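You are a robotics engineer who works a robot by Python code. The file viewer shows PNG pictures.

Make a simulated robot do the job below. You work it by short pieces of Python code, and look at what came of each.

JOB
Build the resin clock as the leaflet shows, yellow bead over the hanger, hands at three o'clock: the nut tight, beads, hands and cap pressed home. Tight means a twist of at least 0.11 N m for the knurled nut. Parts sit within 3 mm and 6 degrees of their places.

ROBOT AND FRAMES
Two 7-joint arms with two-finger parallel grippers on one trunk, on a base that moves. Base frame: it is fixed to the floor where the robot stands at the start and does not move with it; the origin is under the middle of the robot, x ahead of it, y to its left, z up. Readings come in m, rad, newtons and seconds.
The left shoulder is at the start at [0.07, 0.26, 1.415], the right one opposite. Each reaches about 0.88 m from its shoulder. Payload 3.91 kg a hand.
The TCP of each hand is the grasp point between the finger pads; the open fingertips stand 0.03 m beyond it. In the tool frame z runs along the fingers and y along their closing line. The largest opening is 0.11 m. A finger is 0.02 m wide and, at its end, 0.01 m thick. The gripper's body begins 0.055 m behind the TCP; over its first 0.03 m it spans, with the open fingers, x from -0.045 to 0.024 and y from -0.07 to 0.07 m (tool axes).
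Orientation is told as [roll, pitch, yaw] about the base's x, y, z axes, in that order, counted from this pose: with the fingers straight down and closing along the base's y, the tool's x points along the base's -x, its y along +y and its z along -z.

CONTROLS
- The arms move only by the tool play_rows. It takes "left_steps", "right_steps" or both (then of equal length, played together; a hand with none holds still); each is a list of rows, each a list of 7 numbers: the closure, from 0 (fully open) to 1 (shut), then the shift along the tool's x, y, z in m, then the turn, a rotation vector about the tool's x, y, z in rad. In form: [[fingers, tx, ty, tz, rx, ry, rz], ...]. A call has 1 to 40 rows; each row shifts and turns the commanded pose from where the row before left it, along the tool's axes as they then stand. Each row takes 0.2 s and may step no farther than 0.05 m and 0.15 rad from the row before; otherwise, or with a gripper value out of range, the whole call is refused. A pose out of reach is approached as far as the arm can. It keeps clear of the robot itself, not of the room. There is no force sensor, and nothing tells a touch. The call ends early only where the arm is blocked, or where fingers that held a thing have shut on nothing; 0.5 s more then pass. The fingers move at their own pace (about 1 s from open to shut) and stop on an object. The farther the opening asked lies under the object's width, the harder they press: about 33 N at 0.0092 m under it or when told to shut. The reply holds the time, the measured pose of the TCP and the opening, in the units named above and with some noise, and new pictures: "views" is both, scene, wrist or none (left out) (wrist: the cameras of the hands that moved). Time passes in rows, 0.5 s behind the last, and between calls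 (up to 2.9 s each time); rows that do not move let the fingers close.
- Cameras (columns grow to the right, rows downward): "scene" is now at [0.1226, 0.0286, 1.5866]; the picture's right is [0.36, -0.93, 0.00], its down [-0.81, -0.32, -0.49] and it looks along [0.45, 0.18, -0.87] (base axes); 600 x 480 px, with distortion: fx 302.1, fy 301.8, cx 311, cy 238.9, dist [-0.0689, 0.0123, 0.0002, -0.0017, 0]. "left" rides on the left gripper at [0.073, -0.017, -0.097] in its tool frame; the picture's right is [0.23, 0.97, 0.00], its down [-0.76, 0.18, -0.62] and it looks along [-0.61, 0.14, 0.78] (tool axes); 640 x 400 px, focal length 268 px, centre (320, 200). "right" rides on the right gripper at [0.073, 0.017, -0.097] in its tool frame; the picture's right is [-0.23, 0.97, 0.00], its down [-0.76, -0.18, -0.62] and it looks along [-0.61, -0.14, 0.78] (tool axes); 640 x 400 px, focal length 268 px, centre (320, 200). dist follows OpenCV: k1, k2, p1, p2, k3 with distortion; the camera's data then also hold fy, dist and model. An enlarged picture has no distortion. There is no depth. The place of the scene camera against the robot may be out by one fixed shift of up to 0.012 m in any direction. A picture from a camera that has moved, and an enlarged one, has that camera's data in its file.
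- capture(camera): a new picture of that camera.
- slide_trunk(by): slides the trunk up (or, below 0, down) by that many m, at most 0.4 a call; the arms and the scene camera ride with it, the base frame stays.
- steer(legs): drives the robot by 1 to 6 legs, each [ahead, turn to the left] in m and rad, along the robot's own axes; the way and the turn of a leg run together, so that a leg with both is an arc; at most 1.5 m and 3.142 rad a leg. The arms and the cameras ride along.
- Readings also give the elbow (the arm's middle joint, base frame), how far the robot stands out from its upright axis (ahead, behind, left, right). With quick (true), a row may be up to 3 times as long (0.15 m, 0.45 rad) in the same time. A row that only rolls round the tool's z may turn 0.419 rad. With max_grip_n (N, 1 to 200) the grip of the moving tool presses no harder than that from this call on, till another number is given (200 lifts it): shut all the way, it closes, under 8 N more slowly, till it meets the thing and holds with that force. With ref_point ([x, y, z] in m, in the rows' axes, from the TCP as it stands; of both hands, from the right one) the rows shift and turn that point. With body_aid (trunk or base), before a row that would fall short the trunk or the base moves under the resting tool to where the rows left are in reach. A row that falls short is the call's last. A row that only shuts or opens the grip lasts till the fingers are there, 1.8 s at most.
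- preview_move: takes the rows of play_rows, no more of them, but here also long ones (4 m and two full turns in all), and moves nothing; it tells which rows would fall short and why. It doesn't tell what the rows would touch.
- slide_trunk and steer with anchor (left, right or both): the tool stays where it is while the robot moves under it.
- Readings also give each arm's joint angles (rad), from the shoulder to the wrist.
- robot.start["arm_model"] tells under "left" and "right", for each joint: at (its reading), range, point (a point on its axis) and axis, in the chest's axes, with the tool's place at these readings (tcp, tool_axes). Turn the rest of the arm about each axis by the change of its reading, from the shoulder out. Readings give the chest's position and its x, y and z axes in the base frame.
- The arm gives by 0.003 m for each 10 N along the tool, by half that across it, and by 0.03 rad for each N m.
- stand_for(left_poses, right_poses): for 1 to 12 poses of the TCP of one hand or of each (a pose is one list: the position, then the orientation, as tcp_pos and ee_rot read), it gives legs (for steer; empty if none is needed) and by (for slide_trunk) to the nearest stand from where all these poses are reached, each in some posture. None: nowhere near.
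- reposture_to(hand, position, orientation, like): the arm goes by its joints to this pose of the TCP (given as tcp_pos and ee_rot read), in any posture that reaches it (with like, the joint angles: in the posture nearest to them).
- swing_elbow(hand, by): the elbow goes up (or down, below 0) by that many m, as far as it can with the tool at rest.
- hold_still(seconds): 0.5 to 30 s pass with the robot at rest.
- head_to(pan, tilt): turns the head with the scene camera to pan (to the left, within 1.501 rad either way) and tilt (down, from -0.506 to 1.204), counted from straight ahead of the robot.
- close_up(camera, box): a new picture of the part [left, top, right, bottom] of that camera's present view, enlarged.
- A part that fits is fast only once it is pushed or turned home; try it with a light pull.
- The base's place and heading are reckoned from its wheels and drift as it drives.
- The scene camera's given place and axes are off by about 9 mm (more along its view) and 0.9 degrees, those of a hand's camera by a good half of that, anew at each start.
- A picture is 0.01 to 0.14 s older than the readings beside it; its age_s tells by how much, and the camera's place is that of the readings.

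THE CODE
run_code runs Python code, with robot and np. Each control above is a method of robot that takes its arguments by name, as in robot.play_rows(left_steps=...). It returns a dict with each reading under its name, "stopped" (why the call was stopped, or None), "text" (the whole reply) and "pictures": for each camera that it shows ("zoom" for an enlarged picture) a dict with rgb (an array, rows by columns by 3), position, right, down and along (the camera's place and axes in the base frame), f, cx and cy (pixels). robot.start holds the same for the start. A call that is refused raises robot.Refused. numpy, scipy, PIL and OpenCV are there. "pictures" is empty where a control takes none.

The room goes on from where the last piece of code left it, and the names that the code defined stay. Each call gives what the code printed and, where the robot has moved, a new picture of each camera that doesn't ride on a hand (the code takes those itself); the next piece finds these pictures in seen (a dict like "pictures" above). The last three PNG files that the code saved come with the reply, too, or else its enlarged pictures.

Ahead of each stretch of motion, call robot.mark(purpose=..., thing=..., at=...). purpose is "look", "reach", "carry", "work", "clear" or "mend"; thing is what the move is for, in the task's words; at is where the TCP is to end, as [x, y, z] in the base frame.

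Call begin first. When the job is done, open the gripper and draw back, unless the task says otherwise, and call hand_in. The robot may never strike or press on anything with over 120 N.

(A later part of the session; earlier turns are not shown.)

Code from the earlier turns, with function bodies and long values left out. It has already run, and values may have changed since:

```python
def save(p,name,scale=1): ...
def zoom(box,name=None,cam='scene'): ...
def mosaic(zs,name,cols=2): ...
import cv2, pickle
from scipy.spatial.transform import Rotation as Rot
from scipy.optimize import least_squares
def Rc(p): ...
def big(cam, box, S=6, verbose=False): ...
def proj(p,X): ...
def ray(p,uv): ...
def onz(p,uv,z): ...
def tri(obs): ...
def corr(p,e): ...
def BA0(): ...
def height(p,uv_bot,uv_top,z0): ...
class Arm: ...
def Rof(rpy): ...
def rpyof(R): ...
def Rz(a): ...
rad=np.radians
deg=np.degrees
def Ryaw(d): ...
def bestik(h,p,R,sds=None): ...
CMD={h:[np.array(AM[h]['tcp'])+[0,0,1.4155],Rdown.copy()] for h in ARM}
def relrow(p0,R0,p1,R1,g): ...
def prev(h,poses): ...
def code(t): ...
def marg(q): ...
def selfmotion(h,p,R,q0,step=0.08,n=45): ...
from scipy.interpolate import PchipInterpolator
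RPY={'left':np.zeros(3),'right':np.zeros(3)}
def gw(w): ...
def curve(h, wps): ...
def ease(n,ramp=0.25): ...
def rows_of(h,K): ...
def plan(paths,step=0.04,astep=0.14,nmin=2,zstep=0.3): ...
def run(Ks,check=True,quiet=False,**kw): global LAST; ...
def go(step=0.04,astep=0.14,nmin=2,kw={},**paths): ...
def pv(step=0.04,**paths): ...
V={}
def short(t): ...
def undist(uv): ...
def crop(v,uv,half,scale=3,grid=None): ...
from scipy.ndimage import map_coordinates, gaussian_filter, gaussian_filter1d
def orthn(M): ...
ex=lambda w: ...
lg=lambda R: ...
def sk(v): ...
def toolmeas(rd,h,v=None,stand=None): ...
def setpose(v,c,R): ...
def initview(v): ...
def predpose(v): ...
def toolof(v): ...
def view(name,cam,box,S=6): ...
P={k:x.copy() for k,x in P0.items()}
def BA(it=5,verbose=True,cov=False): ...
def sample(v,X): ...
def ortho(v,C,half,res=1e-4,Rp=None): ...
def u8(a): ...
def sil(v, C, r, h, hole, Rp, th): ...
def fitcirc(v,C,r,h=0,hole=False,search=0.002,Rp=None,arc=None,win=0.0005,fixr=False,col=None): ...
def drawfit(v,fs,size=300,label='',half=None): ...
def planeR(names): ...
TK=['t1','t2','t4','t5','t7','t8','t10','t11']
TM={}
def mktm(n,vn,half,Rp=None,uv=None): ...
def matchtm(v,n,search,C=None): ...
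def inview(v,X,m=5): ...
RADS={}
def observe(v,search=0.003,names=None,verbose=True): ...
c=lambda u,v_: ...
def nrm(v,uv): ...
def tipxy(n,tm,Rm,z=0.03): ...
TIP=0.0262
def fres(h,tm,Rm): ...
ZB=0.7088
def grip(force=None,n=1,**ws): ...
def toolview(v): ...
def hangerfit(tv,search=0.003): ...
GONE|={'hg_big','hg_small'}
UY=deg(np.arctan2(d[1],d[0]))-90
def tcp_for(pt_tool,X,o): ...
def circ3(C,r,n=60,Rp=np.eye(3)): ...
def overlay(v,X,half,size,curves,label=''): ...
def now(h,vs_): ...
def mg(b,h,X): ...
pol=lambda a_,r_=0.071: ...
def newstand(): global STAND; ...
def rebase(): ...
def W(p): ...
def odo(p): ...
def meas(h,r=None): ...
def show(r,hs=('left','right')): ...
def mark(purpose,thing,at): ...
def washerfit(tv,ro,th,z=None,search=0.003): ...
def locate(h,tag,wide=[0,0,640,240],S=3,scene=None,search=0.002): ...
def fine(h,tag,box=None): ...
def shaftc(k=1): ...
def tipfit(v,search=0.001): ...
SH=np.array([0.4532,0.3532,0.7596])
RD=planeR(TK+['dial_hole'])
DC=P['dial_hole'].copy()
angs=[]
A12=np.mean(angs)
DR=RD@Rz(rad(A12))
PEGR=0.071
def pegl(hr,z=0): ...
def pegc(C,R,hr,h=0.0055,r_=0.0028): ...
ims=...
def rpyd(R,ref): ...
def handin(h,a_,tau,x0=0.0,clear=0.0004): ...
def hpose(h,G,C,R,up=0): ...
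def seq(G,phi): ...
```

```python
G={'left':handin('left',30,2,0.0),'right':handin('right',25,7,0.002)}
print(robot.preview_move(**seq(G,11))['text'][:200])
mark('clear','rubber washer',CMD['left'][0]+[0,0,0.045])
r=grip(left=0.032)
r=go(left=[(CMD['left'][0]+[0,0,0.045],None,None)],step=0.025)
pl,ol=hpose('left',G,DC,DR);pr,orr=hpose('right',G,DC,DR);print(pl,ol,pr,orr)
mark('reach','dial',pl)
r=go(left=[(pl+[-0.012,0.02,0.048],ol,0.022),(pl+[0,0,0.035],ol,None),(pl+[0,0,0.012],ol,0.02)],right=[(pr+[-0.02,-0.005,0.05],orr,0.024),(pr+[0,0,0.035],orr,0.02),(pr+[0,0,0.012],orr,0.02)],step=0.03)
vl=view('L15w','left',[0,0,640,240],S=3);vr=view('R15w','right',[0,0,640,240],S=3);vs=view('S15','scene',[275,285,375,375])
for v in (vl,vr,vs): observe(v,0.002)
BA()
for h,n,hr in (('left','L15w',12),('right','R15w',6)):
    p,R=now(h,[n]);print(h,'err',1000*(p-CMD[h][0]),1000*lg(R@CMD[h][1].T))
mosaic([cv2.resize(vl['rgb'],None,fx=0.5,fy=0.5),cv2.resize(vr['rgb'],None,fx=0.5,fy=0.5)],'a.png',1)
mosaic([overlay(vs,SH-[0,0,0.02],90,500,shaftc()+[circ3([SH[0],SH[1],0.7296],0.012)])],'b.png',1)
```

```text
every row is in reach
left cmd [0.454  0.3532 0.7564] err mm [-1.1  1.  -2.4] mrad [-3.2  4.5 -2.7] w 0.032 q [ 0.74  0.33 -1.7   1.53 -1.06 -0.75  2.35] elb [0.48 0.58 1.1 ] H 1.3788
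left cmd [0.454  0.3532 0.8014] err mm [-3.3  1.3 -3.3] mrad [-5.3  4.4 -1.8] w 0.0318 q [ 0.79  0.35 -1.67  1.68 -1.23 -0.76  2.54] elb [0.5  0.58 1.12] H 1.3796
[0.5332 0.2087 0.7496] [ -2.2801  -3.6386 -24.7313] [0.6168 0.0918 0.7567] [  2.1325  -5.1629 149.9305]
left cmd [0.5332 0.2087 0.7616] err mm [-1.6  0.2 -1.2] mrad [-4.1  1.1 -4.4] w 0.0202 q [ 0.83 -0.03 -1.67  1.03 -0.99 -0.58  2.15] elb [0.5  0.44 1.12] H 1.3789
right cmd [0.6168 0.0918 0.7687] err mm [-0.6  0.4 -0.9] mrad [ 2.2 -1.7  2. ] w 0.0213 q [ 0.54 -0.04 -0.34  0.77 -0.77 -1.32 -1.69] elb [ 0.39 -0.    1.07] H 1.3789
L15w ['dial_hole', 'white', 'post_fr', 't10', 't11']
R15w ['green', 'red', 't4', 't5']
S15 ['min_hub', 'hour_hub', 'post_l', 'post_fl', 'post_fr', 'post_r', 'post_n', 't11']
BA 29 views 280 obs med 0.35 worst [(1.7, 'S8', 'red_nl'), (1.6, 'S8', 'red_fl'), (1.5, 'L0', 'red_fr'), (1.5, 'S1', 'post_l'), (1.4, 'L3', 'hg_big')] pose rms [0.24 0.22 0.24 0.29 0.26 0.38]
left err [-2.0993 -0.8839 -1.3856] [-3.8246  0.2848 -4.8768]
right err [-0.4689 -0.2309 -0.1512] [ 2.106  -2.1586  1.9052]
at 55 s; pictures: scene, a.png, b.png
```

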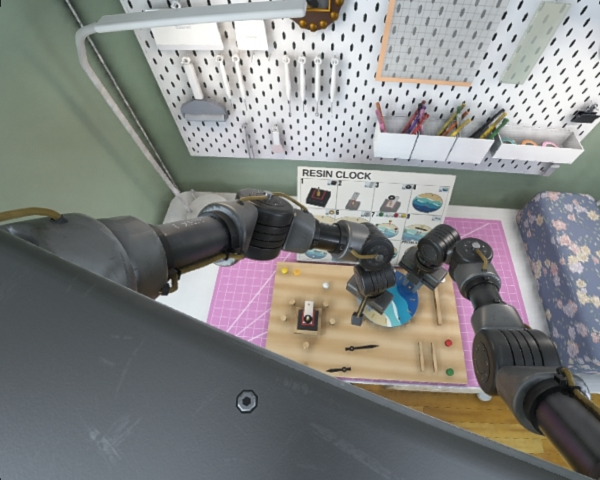

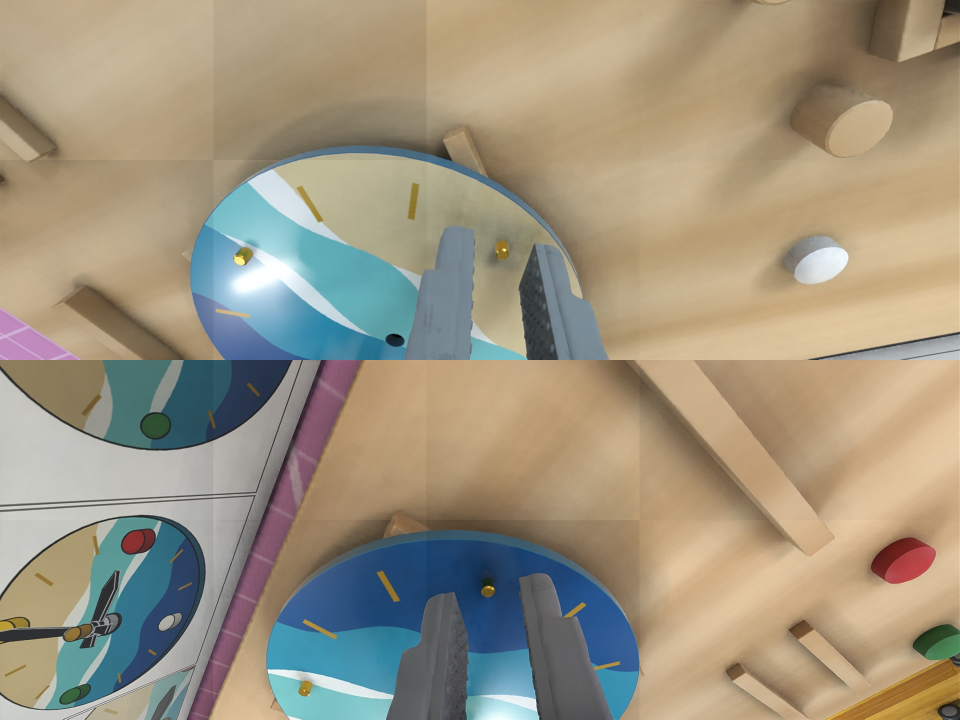

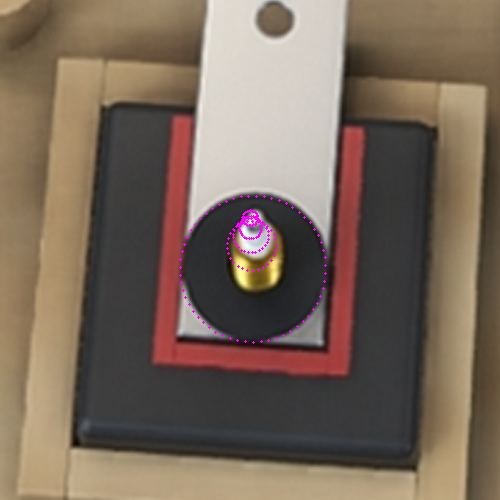

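```python
TKR=0.07225
def tickfit(v,C,Rd,hr,search=0.002):
    Rp=Rd@Rz(rad(-30*hr));X=C+TKR*Rp[:,0]
    if not (inview(v,X+0.008*Rp[:,0]) and inview(v,X-0.008*Rp[:,0])): return X,0
    T=np.ones((181,61),np.float32);T[20:161,18:43]=0;T=gaussian_filter(T,2)
    m=int(round(search/1e-4));im=ortho(v,X,0.009+m*1e-4,1e-4,Rp)[:,60:-60];ch=im[...,2]-0.35*im[...,0]
    s=cv2.matchTemplate(np.ascontiguousarray(ch),T,cv2.TM_CCOEFF_NORMED);i,j=np.unravel_index(s.argmax(),s.shape);sc=s[i,j];pa=ch[i:i+181,j:j+61]
    def edge(pr,c,sg,w=7):
        g=sg*gaussian_filter1d(pr,1.5,order=1);k=c-w+np.argmax(g[c-w:c+w+1]);return k+0.5*(g[k-1]-g[k+1])/(g[k-1]-2*g[k]+g[k+1]-1e-9)
    a_=pa[30:151].mean(0);b_=pa[:,24:37].mean(1);j0,j1,i0,i1=edge(a_,18,-1),edge(a_,42,1),edge(b_,20,-1),edge(b_,160,1)
    tickfit.dim=(i1-i0,j1-j0)
    if abs(i1-i0-140)>6 or abs(j1-j0-24)>5: sc=0
    return X-(i-m+(i0+i1)/2-90)*1e-4*Rp[:,0]-(j-m+(j0+j1)/2-30)*1e-4*Rp[:,1],sc
HRS=[1,2,4,5,7,8,10,11]
def dialobs(v,C,Rd,search=0.002,hole=True):
    o={}
    for hr in HRS:
        X,sc=tickfit(v,C,Rd,hr,search)
        if sc>0.7: o[hr]=proj(v,X)
    if hole and inview(v,C):
        f=fitcirc(v,C,0.0044,0,True,search,Rd)
        if f['inl']>0.7 and abs(f['r']-0.0044)<0.0003 and f['g']>8: o[0]=f['uv']
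    return o
def dl(hr): return np.zeros(3) if hr==0 else TKR*Rz(rad(-30*hr))[:,0]
for n in TK: TM.pop(n,None)
def adddial(v,C,Rd,pre='t',search=0.002,hole=False):
    o=dialobs(v,C,Rd,search,hole)
    for hr in HRS: v['obs'].pop(pre+str(hr),None)
    for hr,uv in o.items():
        n=pre+str(hr);P.setdefault(n,C+Rd@dl(hr));px=np.linalg.norm(P[n]-v['position'])/v['f'];v['obs'][n]=(uv,np.hypot(0.3,0.00005/px))
    return list(o)
for v in V.values():
    if v['obs']: print(v['name'],adddial(v,DC,DR),end='; ')
print(tickfit.dim)
BA(cov=True)
def dialpose(pre):
    hs=[h_ for h_ in HRS if any(pre+str(h_) in v['obs'] for v in V.values())];A=np.array([dl(h_) for h_ in hs]);B=np.array([P[pre+str(h_)] for h_ in hs])
    R=Rot.align_vectors(B-B.mean(0),A-A.mean(0))[0].as_matrix();C=B.mean(0)-R@A.mean(0);return C,R,np.abs(C+A@R.T-B).max()
DC,DR,e=dialpose('t');print(DC,Rot.from_matrix(DR).as_euler('xyz',degrees=True),e)
tg={}
for h,n in (('left','L15w'),('right','R15w')):
    p,R=now(h,[n]);pg,o=hpose(h,G,DC,DR);e=p-CMD[h][0];print(h,1000*e);tg[h]=pg-e*[0.7,0.8,1]
r=go(left=[(tg['left'],None,0.018)],right=[(tg['right'],None,0.018)],step=0.005)
vl=view('L16w','left',[110,60,620,260],S=3);vr=view('R16w','right',[160,60,640,260],S=3)
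for v in (vl,vr): observe(v,0.002);print(adddial(v,DC,DR))
BA()
for h,n,hr in (('left','L16w',12),('right','R16w',6)):
    p,R=now(h,[n]);print(h,'peg base in tool',1000*R.T@(DC+DR@pegl(hr)-p),'corner heights',[round(1000*(DR.T@(p+R@[x,0,TIP]-DC))[2],2) for x in (-0.0097,0.0097)])
```

```text
S0 [1, 2, 4, 10, 11]; L0 [1, 2, 4, 5, 7, 8, 10, 11]; R0 [4, 5, 7, 8, 11]; L1 [4, 5, 7, 8, 10, 11]; S1 [1, 2, 10, 11]; R1 [8]; L2 []; L2w []; R2 []; L3 []; L3w []; L5 []; L5w [1, 10, 11]; S5 [1, 2, 10, 11]; L6w [10, 11]; S6 [1, 10, 11]; S7 [1, 10, 11]; S8 []; S9 [1, 2, 4, 10, 11]; L9 [1, 2]; R9 [1, 2, 7, 8, 10, 11]; L10 []; L10w [2, 4]; L12w []; L13w []; L14w []; L15w [8, 10, 11]; R15w [4, 5, 7, 8]; S15 [11]; (np.float64(141.40722700953484), np.float64(23.788192838430405))
BA 29 views 289 obs med 0.34 worst [(4.5, 'R15w', 't8'), (2.6, 'S9', 't4'), (1.7, 'S8', 'red_nl'), (1.6, 'S8', 'red_fl'), (1.5, 'L0', 'red_fr')] pose rms [0.24 0.22 0.25 0.31 0.26 0.39]
left [ 0.89 -5.92  0.25  8.49  8.49 -0.21] +- [0.13 0.11 0.16 0.48 0.71 0.68]
right [ 0.94 -3.7   1.35  1.56 -7.02  7.67] +- [0.18 0.18 0.2  0.79 0.92 0.79]
scene [-2.51 -4.37 -4.45 11.43 -6.59 -2.1 ] +- [1.03 1.01 0.66 1.23 1.23 0.95]
[0.5751 0.149  0.7259] [  1.1993   2.6212 125.1498] 0.00018059500377154425
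left [-2.0484 -0.8992 -1.4321]
right [-0.5288 -0.2011 -0.1557]
left cmd [0.5346 0.2095 0.751 ] err mm [-1.9 -0.5 -1.3] mrad [-4.2  1.8 -5.6] w 0.0202 q [ 0.82 -0.04 -1.68  0.97 -0.95 -0.56  2.11] elb [0.49 0.44 1.12] H 1.3789
right cmd [0.6171 0.092  0.7569] err mm [ 0.1  0.3 -0.2] mrad [ 1.6 -2.3  3.7] w 0.0183 q [ 0.56 -0.04 -0.38  0.71 -0.72 -1.26 -1.72] elb [ 0.39 -0.    1.08] H 1.3789
L16w ['dial_hole', 'white', 'post_fr']
[8, 10, 11]
R16w ['red']
[4, 5, 8]
BA 31 views 299 obs med 0.33 worst [(4.6, 'R15w', 't8'), (2.6, 'S9', 't4'), (1.7, 'S8', 'red_nl'), (1.6, 'S8', 'red_fl'), (1.5, 'L0', 'red_fr')] pose rms [0.24 0.21 0.25 0.3  0.25 0.39]
left peg base in tool [ 0.0762  0.5366 26.9335] corner heights [np.float64(1.08), np.float64(0.4)]
right peg base in tool [ 2.707   0.293  27.6219] corner heights [np.float64(2.92), np.float64(0.56)]
at 56 s; pictures: scene, 586_zoom.png, 587_zoom.png, 588_zoom.png
```

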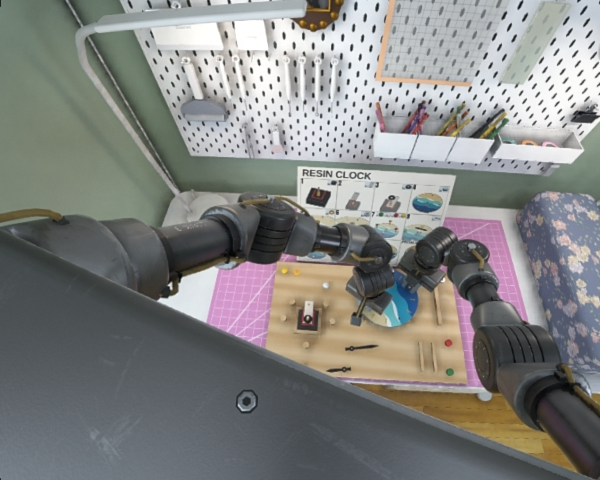

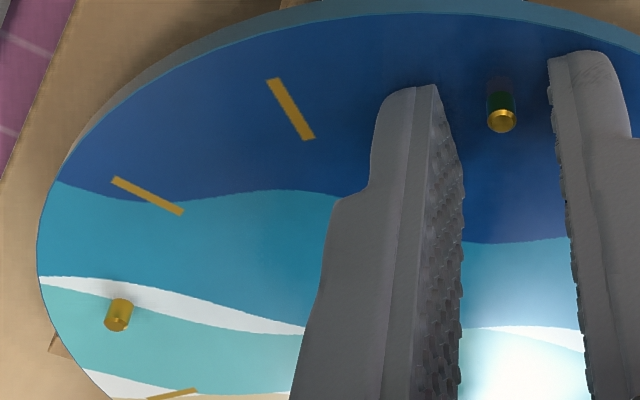

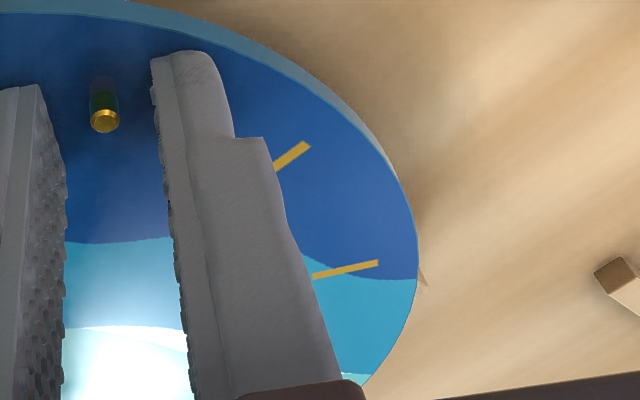

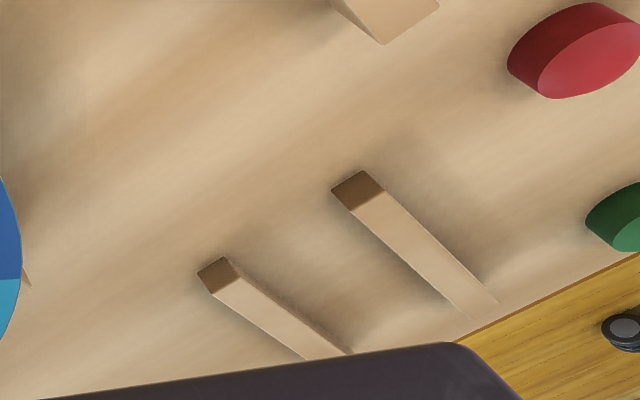

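```python
V['R15w']['obs'].pop('t8');V['R16w']['obs'].pop('t8');BA()
r=grip(30,left=0.0,right=0.0)
vl=view('L17w','left',[110,60,620,260],S=3);vr=view('R17w','right',[160,60,640,260],S=3)
for v in (vl,vr): observe(v,0.002,names=['white','post_fr','red']);print(dialobs(v,DC,DR).keys())
mosaic([cv2.resize(vl['rgb'],None,fx=0.5,fy=0.5),cv2.resize(vr['rgb'],None,fx=0.5,fy=0.5)],'a.png',1)
```

```text
BA 31 views 297 obs med 0.33 worst [(2.6, 'S9', 't4'), (1.7, 'S8', 'red_nl'), (1.6, 'S8', 'red_fl'), (1.5, 'L0', 'red_fr'), (1.5, 'S1', 'post_l')] pose rms [0.25 0.21 0.25 0.29 0.26 0.38]
left cmd [0.5346 0.2095 0.751 ] err mm [-2.  -0.5 -1.4] mrad [-4.1  1.8 -5.7] w 0.0042 q [ 0.82 -0.04 -1.68  0.97 -0.95 -0.56  2.11] elb [0.49 0.44 1.12] H 1.3789
right cmd [0.6171 0.092  0.7569] err mm [-0.1  0.1 -0.3] mrad [ 1.3 -3.1  1.7] w 0.0045 q [ 0.56 -0.04 -0.38  0.71 -0.72 -1.26 -1.72] elb [ 0.39 -0.    1.08] H 1.3789
L17w ['white', 'post_fr']
dict_keys([8, 10, 11, 0])
R17w ['red']
dict_keys([4, 5, 7, 8])
at 56 s; pictures: scene, a.png
```

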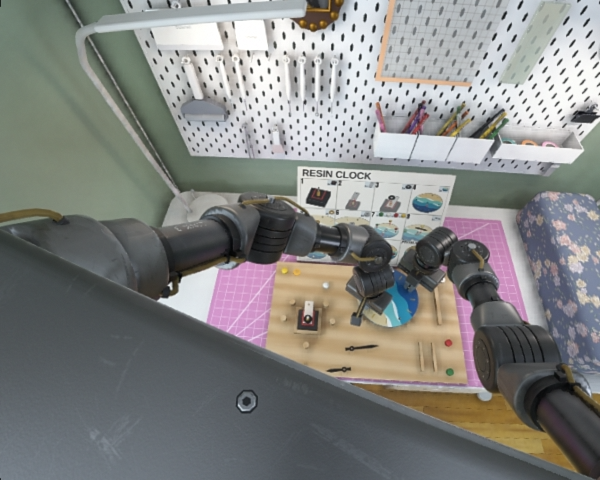

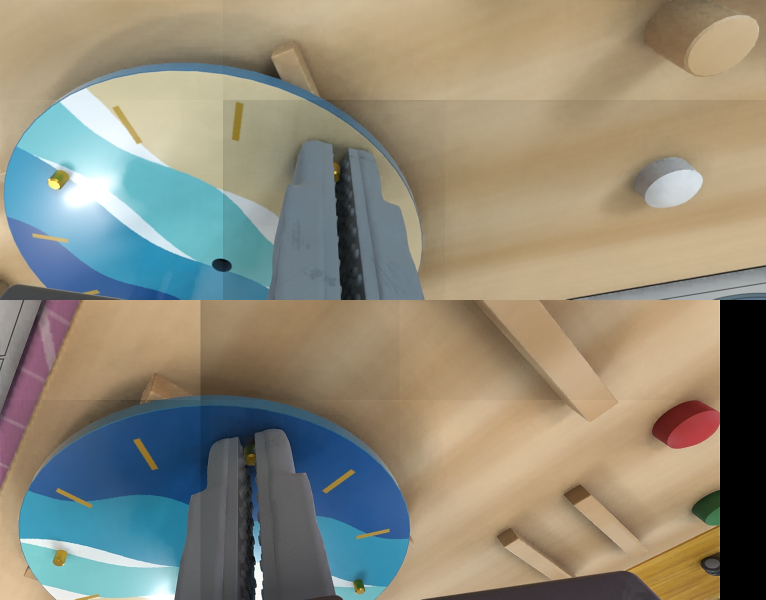

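```python
GONE.add('dial_hole')
def pnp_dial(views,C,Rd,obs=None,search=0.002):
    obs=obs or [dialobs(v,C,Rd,search) for v in views]
    def res(x):
        R=ex(x[3:])@Rd;r=[x[:3]/0.003,x[3:]/0.02]
        for v,o in zip(views,obs):
            for hr,uv in o.items(): r.append((proj(v,C+x[:3]+R@dl(hr))-uv)/0.4)
        return np.concatenate(r)
    s=least_squares(res,np.zeros(6),x_scale=0.001,loss='soft_l1');return C+s.x[:3],ex(s.x[3:])@Rd,[list(o) for o in obs],np.abs(s.fun[6:]).max()
DT={}
for h,n0,n in (('left','L16w','L17w'),('right','R16w','R17w')):
    p,R=now(h,[n0]);C,Rd,k,e=pnp_dial([toolview(V[n])],R.T@(DC-p),R.T@DR);DT[h]=(C,Rd);print(h,1000*C,'peg',1000*(C+Rd@pegl(12 if h=='left' else 6)),k,round(e,1))
GC={h:(DR.T@(CMD[h][0]-DC),DR.T@CMD[h][1]) for h in CMD}
DCMD=np.r_[DC,lg(DR@Rz(-rad(A12)))[:2],A12]
def dR(k): return ex([k[3],k[4],0])@Rz(rad(k[5]))
GC={h:(dR(DCMD).T@(CMD[h][0]-DC),dR(DCMD).T@CMD[h][1]) for h in CMD}
def godial(wps,step=0.015,astep=0.08):
    global DCMD
    K=np.array([DCMD]+[np.array(w,float) for w in wps]);d=np.diff(K,axis=0)
    s=np.r_[0,np.cumsum(np.hypot(np.linalg.norm(d[:,:3],axis=1),rad(d[:,5])*0.1)**0.7)];f=PchipInterpolator(s/s[-1],K)
    def mk(h):
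        def c(s_):
            k=f(s_);return np.r_[np.r_[hpose(h,GC,k[:3],dR(k))],1.0]
        return c
    r=run(plan({h:mk(h) for h in GC},step,astep));DCMD=K[-1];return r
def dialcheck(tag,obs=True):
    out={}
    for h,box in (('left',[0,20,640,260]),('right',[0,20,640,260])):
        v=view(h[0].upper()+tag+'w',h,box,S=3);C,Rd,k,e=pnp_dial([toolview(v)],*DT[h],search=0.003)
        print(h,1000*C,'peg',1000*(C+Rd@pegl(12 if h=='left' else 6)),'rot',np.round(deg(lg(Rd@DT[h][1].T)),2),k,round(e,1));out[h]=(C,Rd)
    return out
mark('carry','dial',np.r_[SH[:2]+0.072*np.array([np.cos(rad(UY)),np.sin(rad(UY))]),0.762])
r=godial([np.r_[DC+[0,0,0.016],0,0,A12]],step=0.006)
o=dialcheck('18');save(V['L18w'],'a.png',0.4)
```

```text
left [-62.0428 -35.0596  29.4099] peg [-0.2618 -0.1353 27.3118] [[8, 10, 11, 0]] 0.2
right [-61.4828 -29.9564  35.9022] peg [ 2.4108 -0.0336 27.9507] [[4, 5, 7, 8]] 0.3
left cmd [0.5349 0.2081 0.7703] err mm [-2.7 -1.6 -2. ] mrad [-1.9  7.1 -4.9] w 0.0042 q [ 0.84 -0.07 -1.65  0.98 -1.07 -0.59  2.18] elb [0.5  0.42 1.13] H 1.3789
right cmd [0.6174 0.0905 0.7697] err mm [ 0.2  0.3 -1.4] mrad [-0.8  1.3  2.4] w 0.0044 q [ 0.56 -0.04 -0.29  0.74 -0.81 -1.3  -1.7 ] elb [ 0.39 -0.    1.08] H 1.3789
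left [-62.3176 -34.5551  29.5019] peg [-0.2667 -0.1182 27.3138] rot [-0.05  0.05 -0.45] [[8, 10, 11, 0]] 0.2
right [-61.8555 -29.3227  35.6764] peg [ 2.3802 -0.0676 28.0003] rot [ 0.02 -0.24 -0.6 ] [[4, 5, 7, 8]] 0.4
at 58 s; pictures: scene, a.png
```

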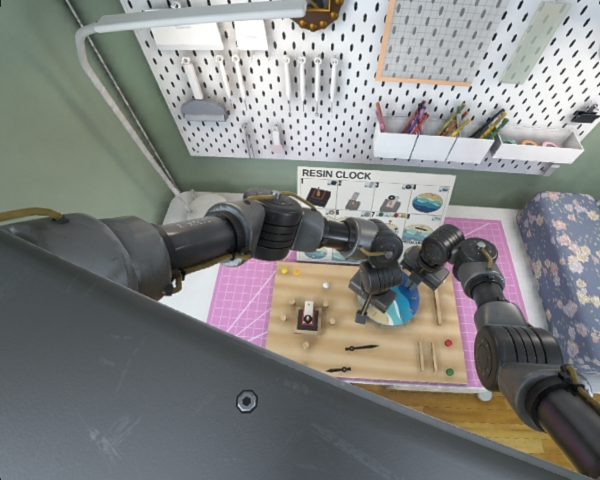

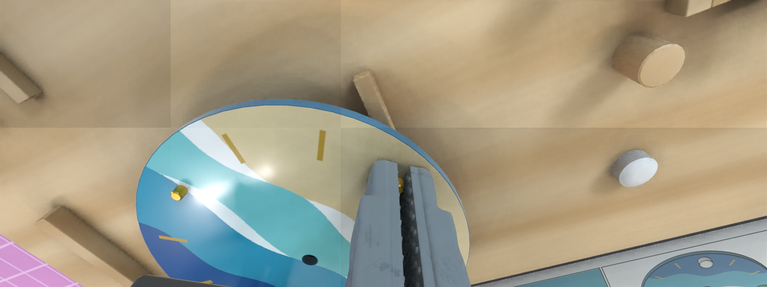

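```python
DT=o
D0=DCMD.copy();E=np.r_[SH[:2],0.7725,0,0,UY]
m1=D0+(E-D0)*0.35;m1[2]=0.778
m2=D0+(E-D0)*0.97;m2[2]=0.779
r=godial([m1,m2,E],step=0.016,astep=0.09)
o=dialcheck('19')
for n in ('L19w','R19w'): observe(V[n],0.002,names=['white','yellow','brass','cap','min_hub','hour_hub','bd_fl'])
BA()
for h,n in (('left','L19w'),('right','R19w')):
    p,R=now(h,[n]);print(h,'dial',p+R@o[h][0],Rot.from_matrix(R@o[h][1]).as_euler('xyz',degrees=True))
print(SH)
mosaic([cv2.resize(V[n]['rgb'],None,fx=0.5,fy=0.5) for n in ('L19w','R19w')],'a.png',1)
```

```text
left cmd [0.5236 0.3658 0.8009] err mm [-0.8  0.8 -1.9] mrad [ 0.8 -0.5 -2.9] w 0.0042 q [ 1.14  0.28 -2.15  1.57 -0.85 -0.38  0.52] elb [0.57 0.55 1.21] H 1.3793
right cmd [0.3825 0.3385 0.8002] err mm [-0.3 -0.2 -0.4] mrad [5.  1.6 1.2] w 0.0045 q [ 0.12 -0.08 -1.12  1.49 -0.37 -1.49  0.74] elb [0.23 0.05 1.01] H 1.3793
left [-61.5929 -35.8369  29.5398] peg [-0.2667 -0.1205 27.4307] rot [0.18 0.03 1.18] [[8, 10, 11, 0]] 0.3
right [-61.2916 -30.5483  35.7845] peg [ 2.3644 -0.0625 28.0695] rot [0.59 0.31 1.03] [[4, 5, 7, 8]] 0.3
L19w ['white']
R19w ['min_hub', 'cap']
BA 35 views 303 obs med 0.32 worst [(2.6, 'S9', 't4'), (1.7, 'S8', 'red_nl'), (1.6, 'S8', 'red_fl'), (1.5, 'L0', 'red_fr'), (1.5, 'S1', 'post_l')] pose rms [0.23 0.21 0.24 0.28 0.24 0.36]
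left dial [0.4522 0.3517 0.7716] [-0.0336 -0.086  10.6575]
right dial [0.4528 0.3518 0.7719] [-0.1069 -0.1138 10.6683]
[0.4532 0.3532 0.7596]
at 68 s; pictures: scene, a.png
```

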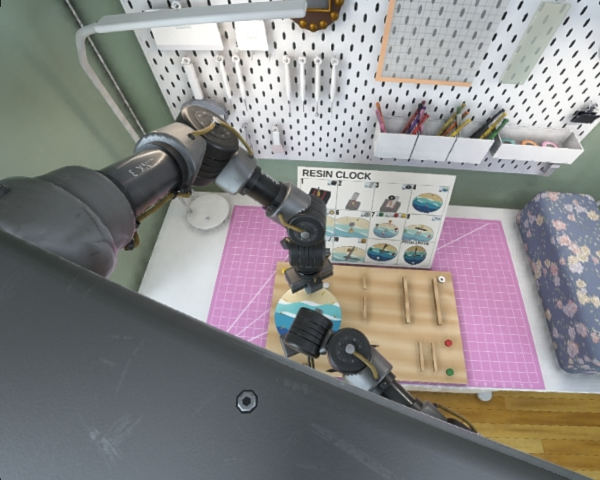

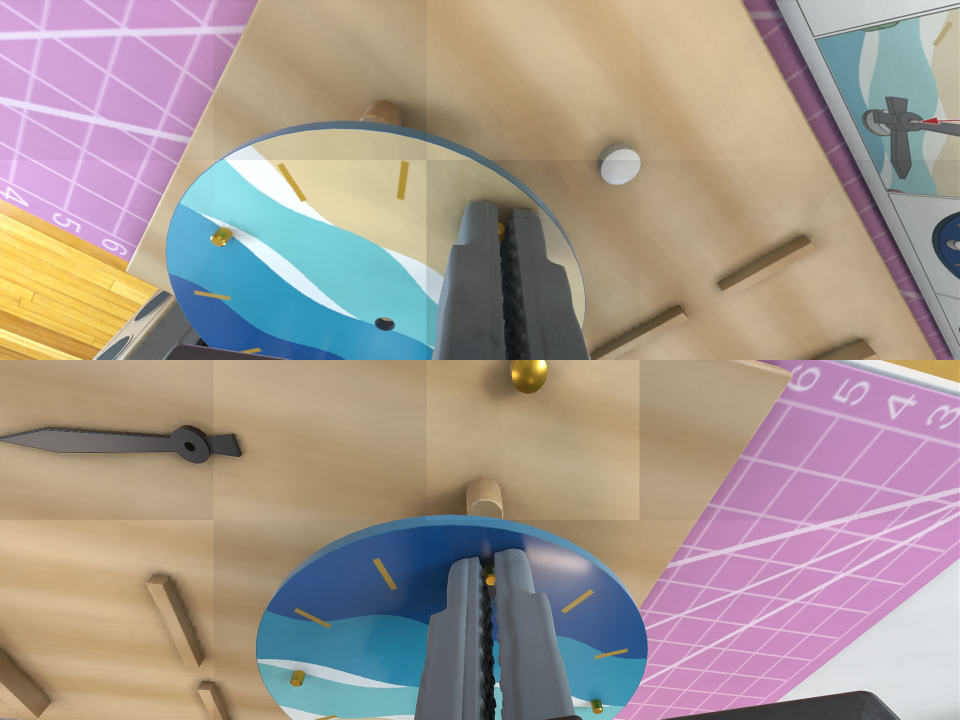

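```python
DT=o
k=DCMD+[0.0006,0.0014,0,0,0,0.2]
r=godial([k-[0,0,0.005,0,0,0],k-[0,0,0.0192,0,0,0]],step=0.005)
o=dialcheck('20')
for n in ('L20w','R20w'): observe(V[n],0.002,names=['white','yellow','brass','cap','min_hub','hour_hub','bd_fl'])
BA()
for h,n in (('right','R20w'),('left','L20w')):
    p,R=now(h,[n]);Cw=p+R@o[h][0];print(h,'dial',Cw,Rot.from_matrix(R@o[h][1]).as_euler('xyz',degrees=True))
v=fine('left','L20',[205,205,311,271]);f=tipfit(v,0.002);fh=fitcirc(v,Cw,0.0044,0,True,0.001);print(f['C'],f['inl'],fh['C'],fh['r'],1000*(f['C']-Cw))
mosaic([overlay(v,Cw,110,600,shaftc()+[circ3(Cw,0.0044)]),drawfit(v,[f,fh],600)],'a.png')
```

```text
left cmd [0.5241 0.3674 0.7817] err mm [-0.4  0.2 -1.3] mrad [ 0.4 -2.8 -6.5] w 0.0042 q [ 1.11  0.26 -2.17  1.51 -0.8  -0.37  0.48] elb [0.56 0.55 1.2 ] H 1.3789
right cmd [0.3832 0.3397 0.781 ] err mm [-0.2 -1.2 -0.9] mrad [ 5.1  2.2 -1.7] w 0.0045 q [ 0.14 -0.08 -1.15  1.42 -0.35 -1.42  0.76] elb [0.23 0.05 1.01] H 1.3789
left [-62.0127 -35.0547  29.6014] peg [-0.2478 -0.1112 27.3544] rot [-0.06  0.09 -0.72] [[8, 10, 11, 0]] 0.3
right [-61.7025 -29.7756  35.5554] peg [ 2.3601 -0.0926 28.0782] rot [-0.14 -0.28 -0.7 ] [[4, 5, 7, 8]] 0.5
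L20w ['white']
R20w ['min_hub', 'cap']
BA 37 views 306 obs med 0.32 worst [(2.6, 'S9', 't4'), (1.7, 'S8', 'red_nl'), (1.6, 'S8', 'red_fl'), (1.5, 'L0', 'red_fr'), (1.5, 'S1', 'post_l')] pose rms [0.24 0.22 0.24 0.29 0.24 0.36]
right dial [0.4533 0.3525 0.7526] [ 0.0196 -0.3012 11.4203]
left dial [0.4529 0.3522 0.7523] [-0.0408 -0.276  11.3547]
[0.4533 0.3524 0.7593] 0.7164179104477612 [0.4529 0.3522 0.7523] 0.004379254545341916 [0.4832 0.1462 6.9983]
at 69 s; pictures: scene, a.png
```

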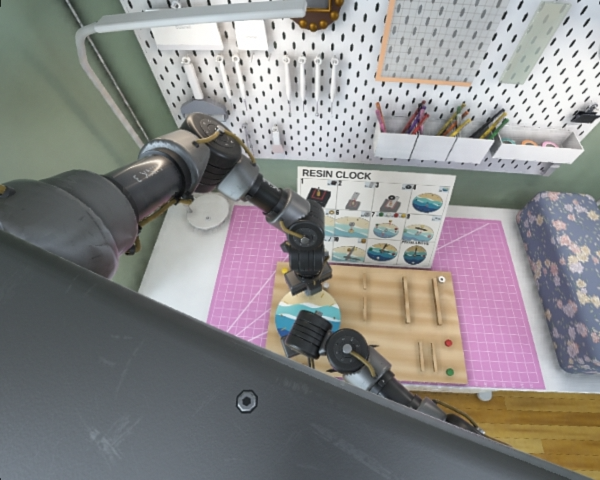

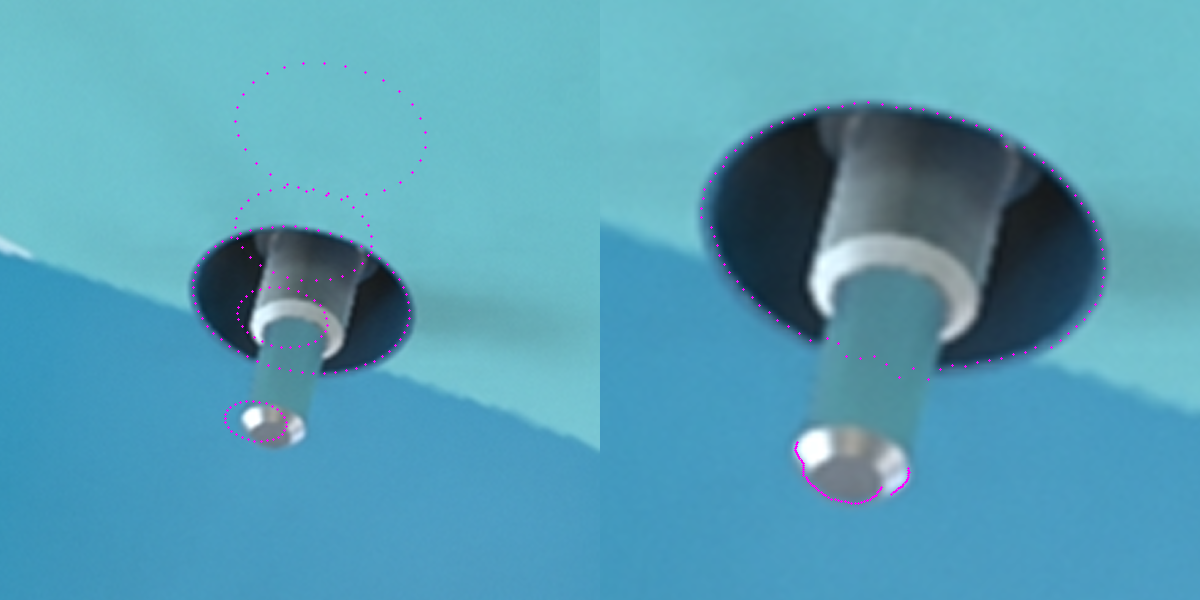

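```python
DT=o
k=DCMD+[0.0003,0.0003,0,0,0,0]
r=godial([k-[0,0,0.0015,0,0,0],k-[0,0,0.006,0,0,0]],step=0.003)
def dialnow():
    out=[]
    for h in CMD:
        p,R=meas(h);out.append(p+R@DT[h][0])
    print('dial by readings',*out);return np.mean(out,0)
c=dialnow()
if c[2]<0.7472:
    r=godial([DCMD-[0,0,c[2]-0.7357,0,0,0]],step=0.004);dialnow()
o=dialcheck('21')
for n in ('L21w','R21w'): observe(V[n],0.002,names=['white','yellow','brass','cap','min_hub','hour_hub','bd_fl'])
BA()
for h,n in (('right','R21w'),('left','L21w')):
    p,R=now(h,[n]);Cw=p+R@o[h][0];print(h,'dial',Cw,Rot.from_matrix(R@o[h][1]).as_euler('xyz',degrees=True))
v=fine('left','L21',[205,212,311,278])
mosaic([overlay(v,Cw+[0,0,0.01],150,500,shaftc()+[circ3(Cw,0.0044)])],'a.png',1)
```

```text
left cmd [0.5244 0.3677 0.7757] err mm [-1.3  1.1 -1.9] mrad [ 2.1  0.1 -9.1] w 0.0042 q [ 1.1   0.26 -2.18  1.49 -0.79 -0.37  0.47] elb [0.56 0.55 1.2 ] H 1.379
right cmd [0.3835 0.34   0.775 ] err mm [-1.3 -0.7 -1.3] mrad [ 2.7  2.7 -3.7] w 0.0045 q [ 0.15 -0.08 -1.17  1.39 -0.34 -1.4   0.76] elb [0.23 0.05 1.01] H 1.379
dial by readings [0.4526 0.3544 0.7463] [0.4526 0.3538 0.7459]
left cmd [0.5244 0.3677 0.7653] err mm [-0.7 -0.2 -0.5] mrad [ 3.1 -1.4 -9.7] w 0.0042 q [ 1.08  0.25 -2.18  1.45 -0.78 -0.36  0.45] elb [0.56 0.55 1.19] H 1.379
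right cmd [0.3835 0.34   0.7646] err mm [-1.  -0.2 -0.4] mrad [ 3.   2.4 -4.2] w 0.0045 q [ 0.16 -0.08 -1.18  1.35 -0.32 -1.37  0.76] elb [0.24 0.05 1.01] H 1.379
dial by readings [0.4532 0.3531 0.7371] [0.453  0.3544 0.7364]
left [-61.6657 -35.792   30.1702] peg [-0.3215 -0.1336 27.6469] rot [0.03 0.28 0.66] [[7, 8, 10, 11, 0]] 3.7
right [-61.4283 -30.4693  35.2216] peg [ 2.3499 -0.1006 28.074 ] rot [ 0.1  -0.25  0.6 ] [[4, 5, 7, 8]] 0.1
L21w ['white']
R21w ['min_hub', 'cap']
BA 39 views 309 obs med 0.32 worst [(2.6, 'S9', 't4'), (1.7, 'S8', 'red_nl'), (1.6, 'S8', 'red_fl'), (1.5, 'L0', 'red_fr'), (1.5, 'S1', 'post_l')] pose rms [0.24 0.22 0.23 0.28 0.23 0.35]
right dial [0.4534 0.3534 0.7368] [ 0.0363 -0.5328 10.6624]
left dial [0.4528 0.3531 0.7365] [ 0.2517 -0.4637 10.5361]
at 71 s; pictures: scene, a.png
```

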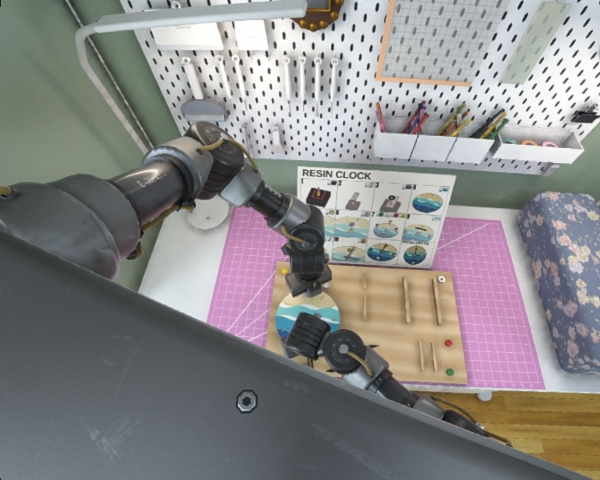

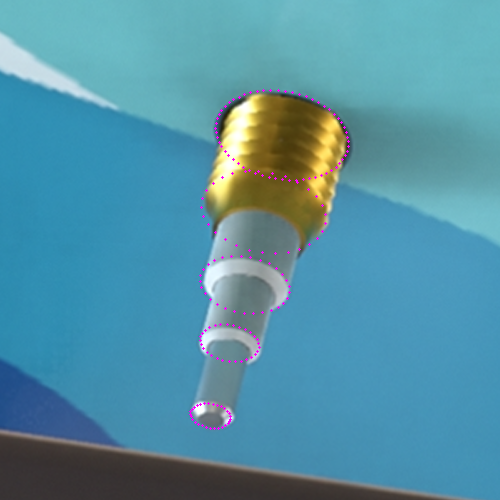

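```python
DC2=np.array([0.4531,0.3532,0.7366]);DR2=Rz(rad(10.6))
Bw=P['brass'].copy();print(Bw)
mark('clear','dial',CMD['left'][0]+[0,0,0.02])
r=grip(left=0.02,right=0.02)
pl,pr=CMD['left'][0].copy(),CMD['right'][0].copy()
mark('reach','brass washer',[Bw[0],Bw[1],ZB+TIP])
r=go(left=[(pl+[0,0,0.014],None,None),([Bw[0]-0.012,Bw[1]-0.01,0.782],-102,0.032),([Bw[0],Bw[1],0.751],-95,0.032)],
     right=[(pr+[0,0,0.016],None,None),([0.39,0.20,0.81],55,0.03),([0.515,-0.10,0.80],78,0.034)],astep=0.148)
vs=view('S22','scene',[265,262,455,385]);observe(vs,0.002,names=['white','yellow','cap','min_hub','hour_hub','bd_fl','red','green']);print(adddial(vs,DC2,DR2,'d'))
for n in ('post_l','post_fl','post_fr','post_r','post_n'): GONE.add(n)
v=view('L22w','left',[0,0,640,260],S=3);observe(v,0.002);print(adddial(v,DC2,DR2,'d'));BA()
p,R=now('left',['L22w']);print(1000*(p-CMD['left'][0]),P['brass'],RADS['brass'])
DC2,DR2,e=dialpose('d');print(DC2,Rot.from_matrix(DR2).as_euler('xyz',degrees=True),e)
save(vs,'a.png');save(v,'b.png',0.5)
```

```text
[0.5892 0.4244 0.709 ]
left cmd [0.5244 0.3677 0.7653] err mm [-1.  -0.5 -0.5] mrad [0.4 6.7 0.7] w 0.0199 q [ 1.08  0.25 -2.17  1.44 -0.78 -0.35  0.45] elb [0.56 0.55 1.19] H 1.379
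right cmd [0.3835 0.34   0.7646] err mm [ 0.2  0.6 -0.4] mrad [ 3.4  1.7 -3.6] w 0.0199 q [ 0.16 -0.08 -1.18  1.35 -0.32 -1.36  0.76] elb [0.24 0.05 1.01] H 1.379
left cmd [0.5892 0.4244 0.751 ] err mm [-1.  -0.7 -2.4] mrad [ 0.2  6.1 -5.7] w 0.0334 q [ 1.01  0.35 -2.    1.22 -0.82 -0.29  0.9 ] elb [0.54 0.59 1.17] H 1.3794
right cmd [ 0.515 -0.1    0.8  ] err mm [-0.1  1.7 -1.1] mrad [-0.2  1.5 -2.2] w 0.032 q [ 0.15  0.02  0.36  1.45 -0.93 -1.62 -0.91] elb [ 0.24 -0.03  1.01] H 1.3794
S22 ['min_hub', 'hour_hub', 'green', 'red']
[1, 2, 8, 10, 11]
L22w ['brass', 'yellow', 'bd_fl']
[10, 11]
BA 41 views 323 obs med 0.31 worst [(2.7, 'S9', 't4'), (1.7, 'S8', 'red_nl'), (1.6, 'S8', 'red_fl'), (1.5, 'S1', 'post_l'), (1.5, 'L0', 'red_fr')] pose rms [0.24 0.23 0.23 0.29 0.23 0.36]
[-0.6441 -1.4335 -2.1121] [0.5892 0.4244 0.709 ] {'L1': np.float64(21.11), 'S0': np.float64(21.38), 'L0': np.float64(21.08), 'S8': np.float64(21.22), 'L9': np.float64(20.72), 'L10w': np.float64(21.0), 'L22w': np.float64(20.99)}
[0.4535 0.3534 0.7367] [-0.529   0.6362 10.8265] 0.00035149221624491966
at 77 s; pictures: scene, a.png, b.png
```

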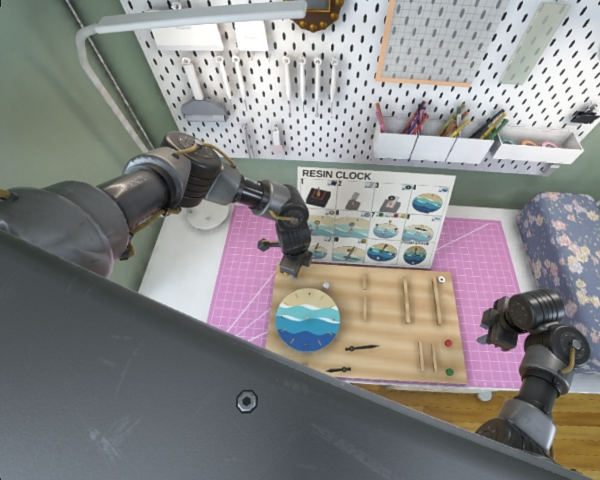

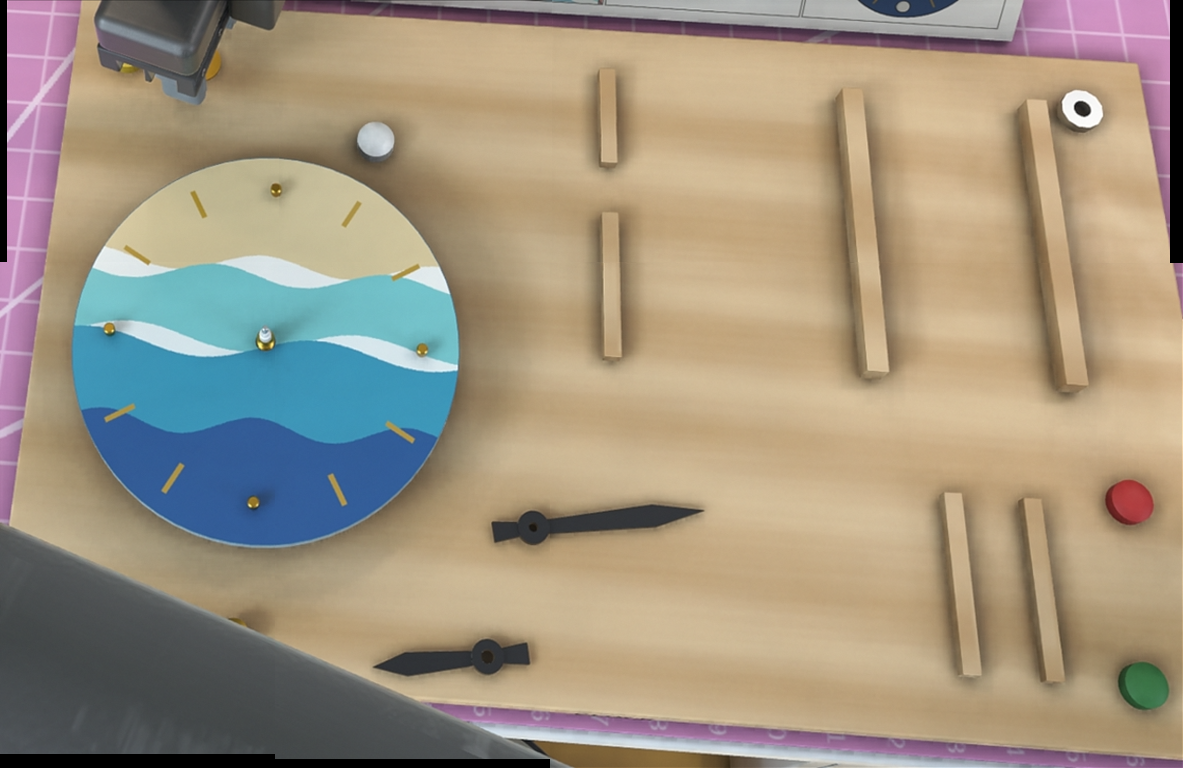

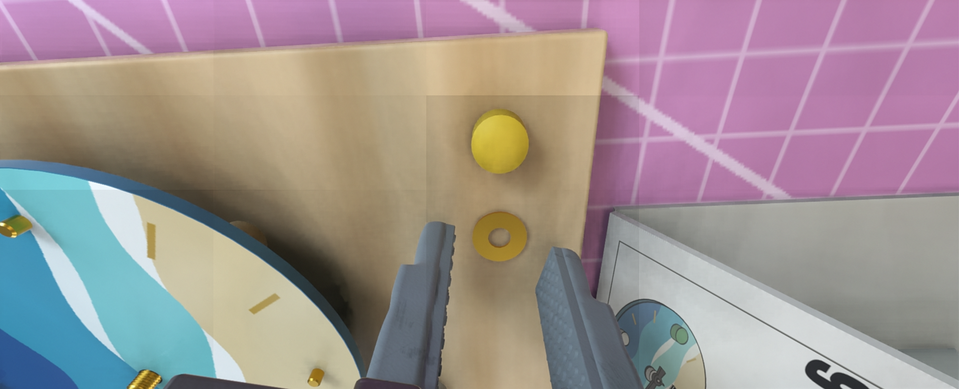

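```python
r=go(left=[([Bw[0]+0.0003,Bw[1]+0.0012,0.7361],None,None)],step=0.007)
r=grip(10,left=0.0)
v=fine('left','L23');tv=toolview(v);fi,fo=washerfit(tv,0.0105,0.001);mosaic([drawfit(tv,[fi,fo],500)],'a.png',1)
```

```text
left cmd [0.5895 0.4256 0.7361] err mm [-0.8 -1.7 -1.3] mrad [ 0.1  3.8 -5.5] w 0.0334 q [ 0.98  0.33 -2.    1.16 -0.79 -0.28  0.87] elb [0.54 0.58 1.17] H 1.3795
left cmd [0.5895 0.4256 0.7361] err mm [-0.3  0.1 -1.9] mrad [-0.   2.4 -4.9] w 0.019 q [ 0.98  0.34 -2.    1.16 -0.78 -0.28  0.86] elb [0.53 0.58 1.16] H 1.3794
in [ 0.0907  0.0665 25.7   ] 9.08 0.79 out [ 0.4517 -0.0745 25.7   ] 21.04 0.91
at 79 s; pictures: scene, a.png
```

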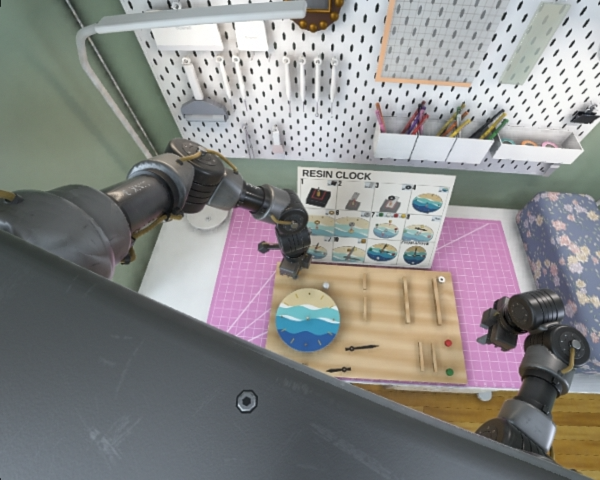

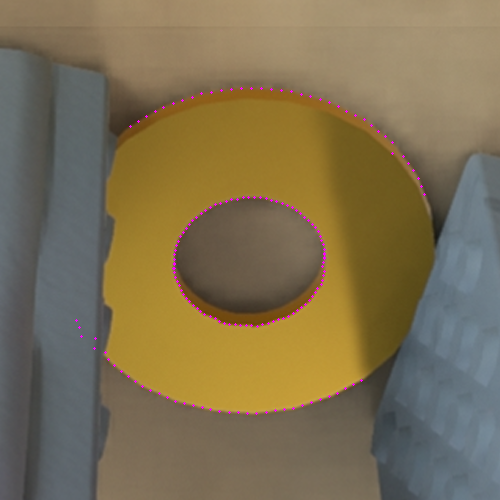

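```python
GONE.add('brass');hole=fo['C']+[0.0001,0,-0.0002]
T=tcp_for(hole,SH+[0,0,0.007],-95)
mark('carry','brass washer',[T[0],T[1],0.763])
p=CMD['left'][0]
r=go(left=[(p+[0,0,0.015],None,None),([0.565,0.412,0.795],None,None),(T+[0.004,0.002,0.016],None,None),(T,None,None)],step=0.03)
DPRE='d'
def locate(h,tag,wide=[0,0,640,260],S=3,search=0.002):
    v=view(tag+'w',h,wide,S=S);observe(v,search);print(adddial(v,DC2,DR2,DPRE,search));BA();return now(h,[tag+'w'])
p,R=locate('left','L24');v=fine('left','L24');tv=toolview(v);fi,fo=washerfit(tv,0.0105,0.0015)
H=p+R@hole;f=tipfit(v);print(H,f['C'],f['inl'],1000*(SH-H))
mosaic([overlay(v,H,200,500,shaftc()+[circ3(H,0.0044),circ3(H,0.0105)])],'a.png',1)
```

```text
left cmd [0.4532 0.3526 0.7921] err mm [-0.8  0.8 -0.7] mrad [ 0.6  2.8 -4.4] w 0.019 q [ 0.96  0.28 -1.99  1.68 -1.03 -0.64  1.37] elb [0.53 0.56 1.16] H 1.3796
L24w ['min_hub', 'hour_hub', 'white', 'cap']
[1, 5, 7, 8, 10, 11]
BA 42 views 333 obs med 0.32 worst [(2.7, 'S9', 't4'), (1.7, 'S8', 'red_nl'), (1.7, 'L24w', 'min_hub'), (1.6, 'S8', 'red_fl'), (1.5, 'L0', 'red_fr')] pose rms [0.24 0.23 0.23 0.28 0.23 0.36]
in [ 0.6521 -0.1472 25.45  ] 8.75 0.99 out [ 0.6739 -0.1288 25.45  ] 20.65 0.92
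[0.4524 0.3533 0.766 ] [0.4533 0.353  0.7593] 0.9402985074626866 [ 0.8405 -0.1063 -6.4194]
at 83 s; pictures: scene, a.png
```

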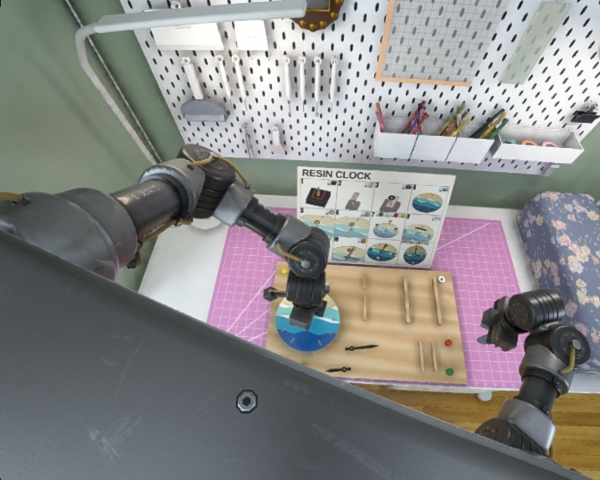

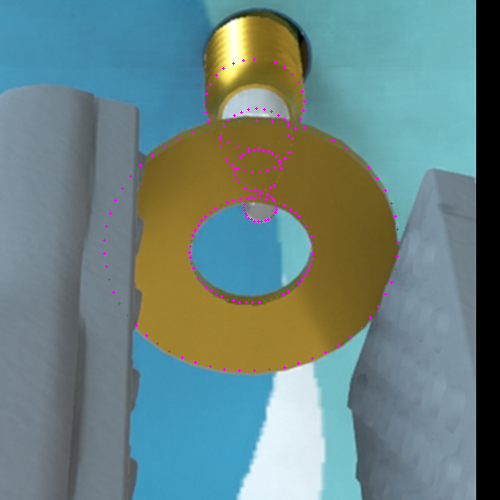

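```python
hole=fi['C'].copy();H=p+R@hole;SH=np.array([0.4533,0.3531,0.7596])
d=SH-H;T=CMD['left'][0]+[0.9*d[0],0.9*d[1],0];T[2]+=0.7472-H[2]
r=go(left=[([T[0],T[1],CMD['left'][0][2]-0.006],None,None),(T,None,None)],step=0.007)
p,R=locate('left','L25',[110,0,540,260]);v=fine('left','L25');H=p+R@hole;f=tipfit(v);print(H,f['C'],f['inl'],1000*(f['C']-H))
mosaic([overlay(v,H,200,500,shaftc()+[circ3(H,0.0044)]),drawfit(v,f,300,half=40)],'a.png')
```

```text
left cmd [0.4541 0.3524 0.7732] err mm [-2.1  0.6  0.3] mrad [ 0.2  2.6 -4.6] w 0.019 q [ 0.94  0.27 -2.02  1.62 -0.96 -0.62  1.32] elb [0.53 0.55 1.15] H 1.3806
L25w ['white', 'cap']
[1, 5, 7, 8, 10, 11]
BA 43 views 341 obs med 0.31 worst [(2.7, 'S9', 't4'), (1.9, 'L24w', 'min_hub'), (1.7, 'S8', 'red_nl'), (1.6, 'S8', 'red_fl'), (1.5, 'L0', 'red_fr')] pose rms [0.24 0.22 0.24 0.28 0.23 0.36]
[0.4521 0.353  0.7473] [0.4532 0.353  0.7593] 0.8507462686567164 [ 1.1248  0.0236 11.9627]
at 84 s; pictures: scene, a.png
```

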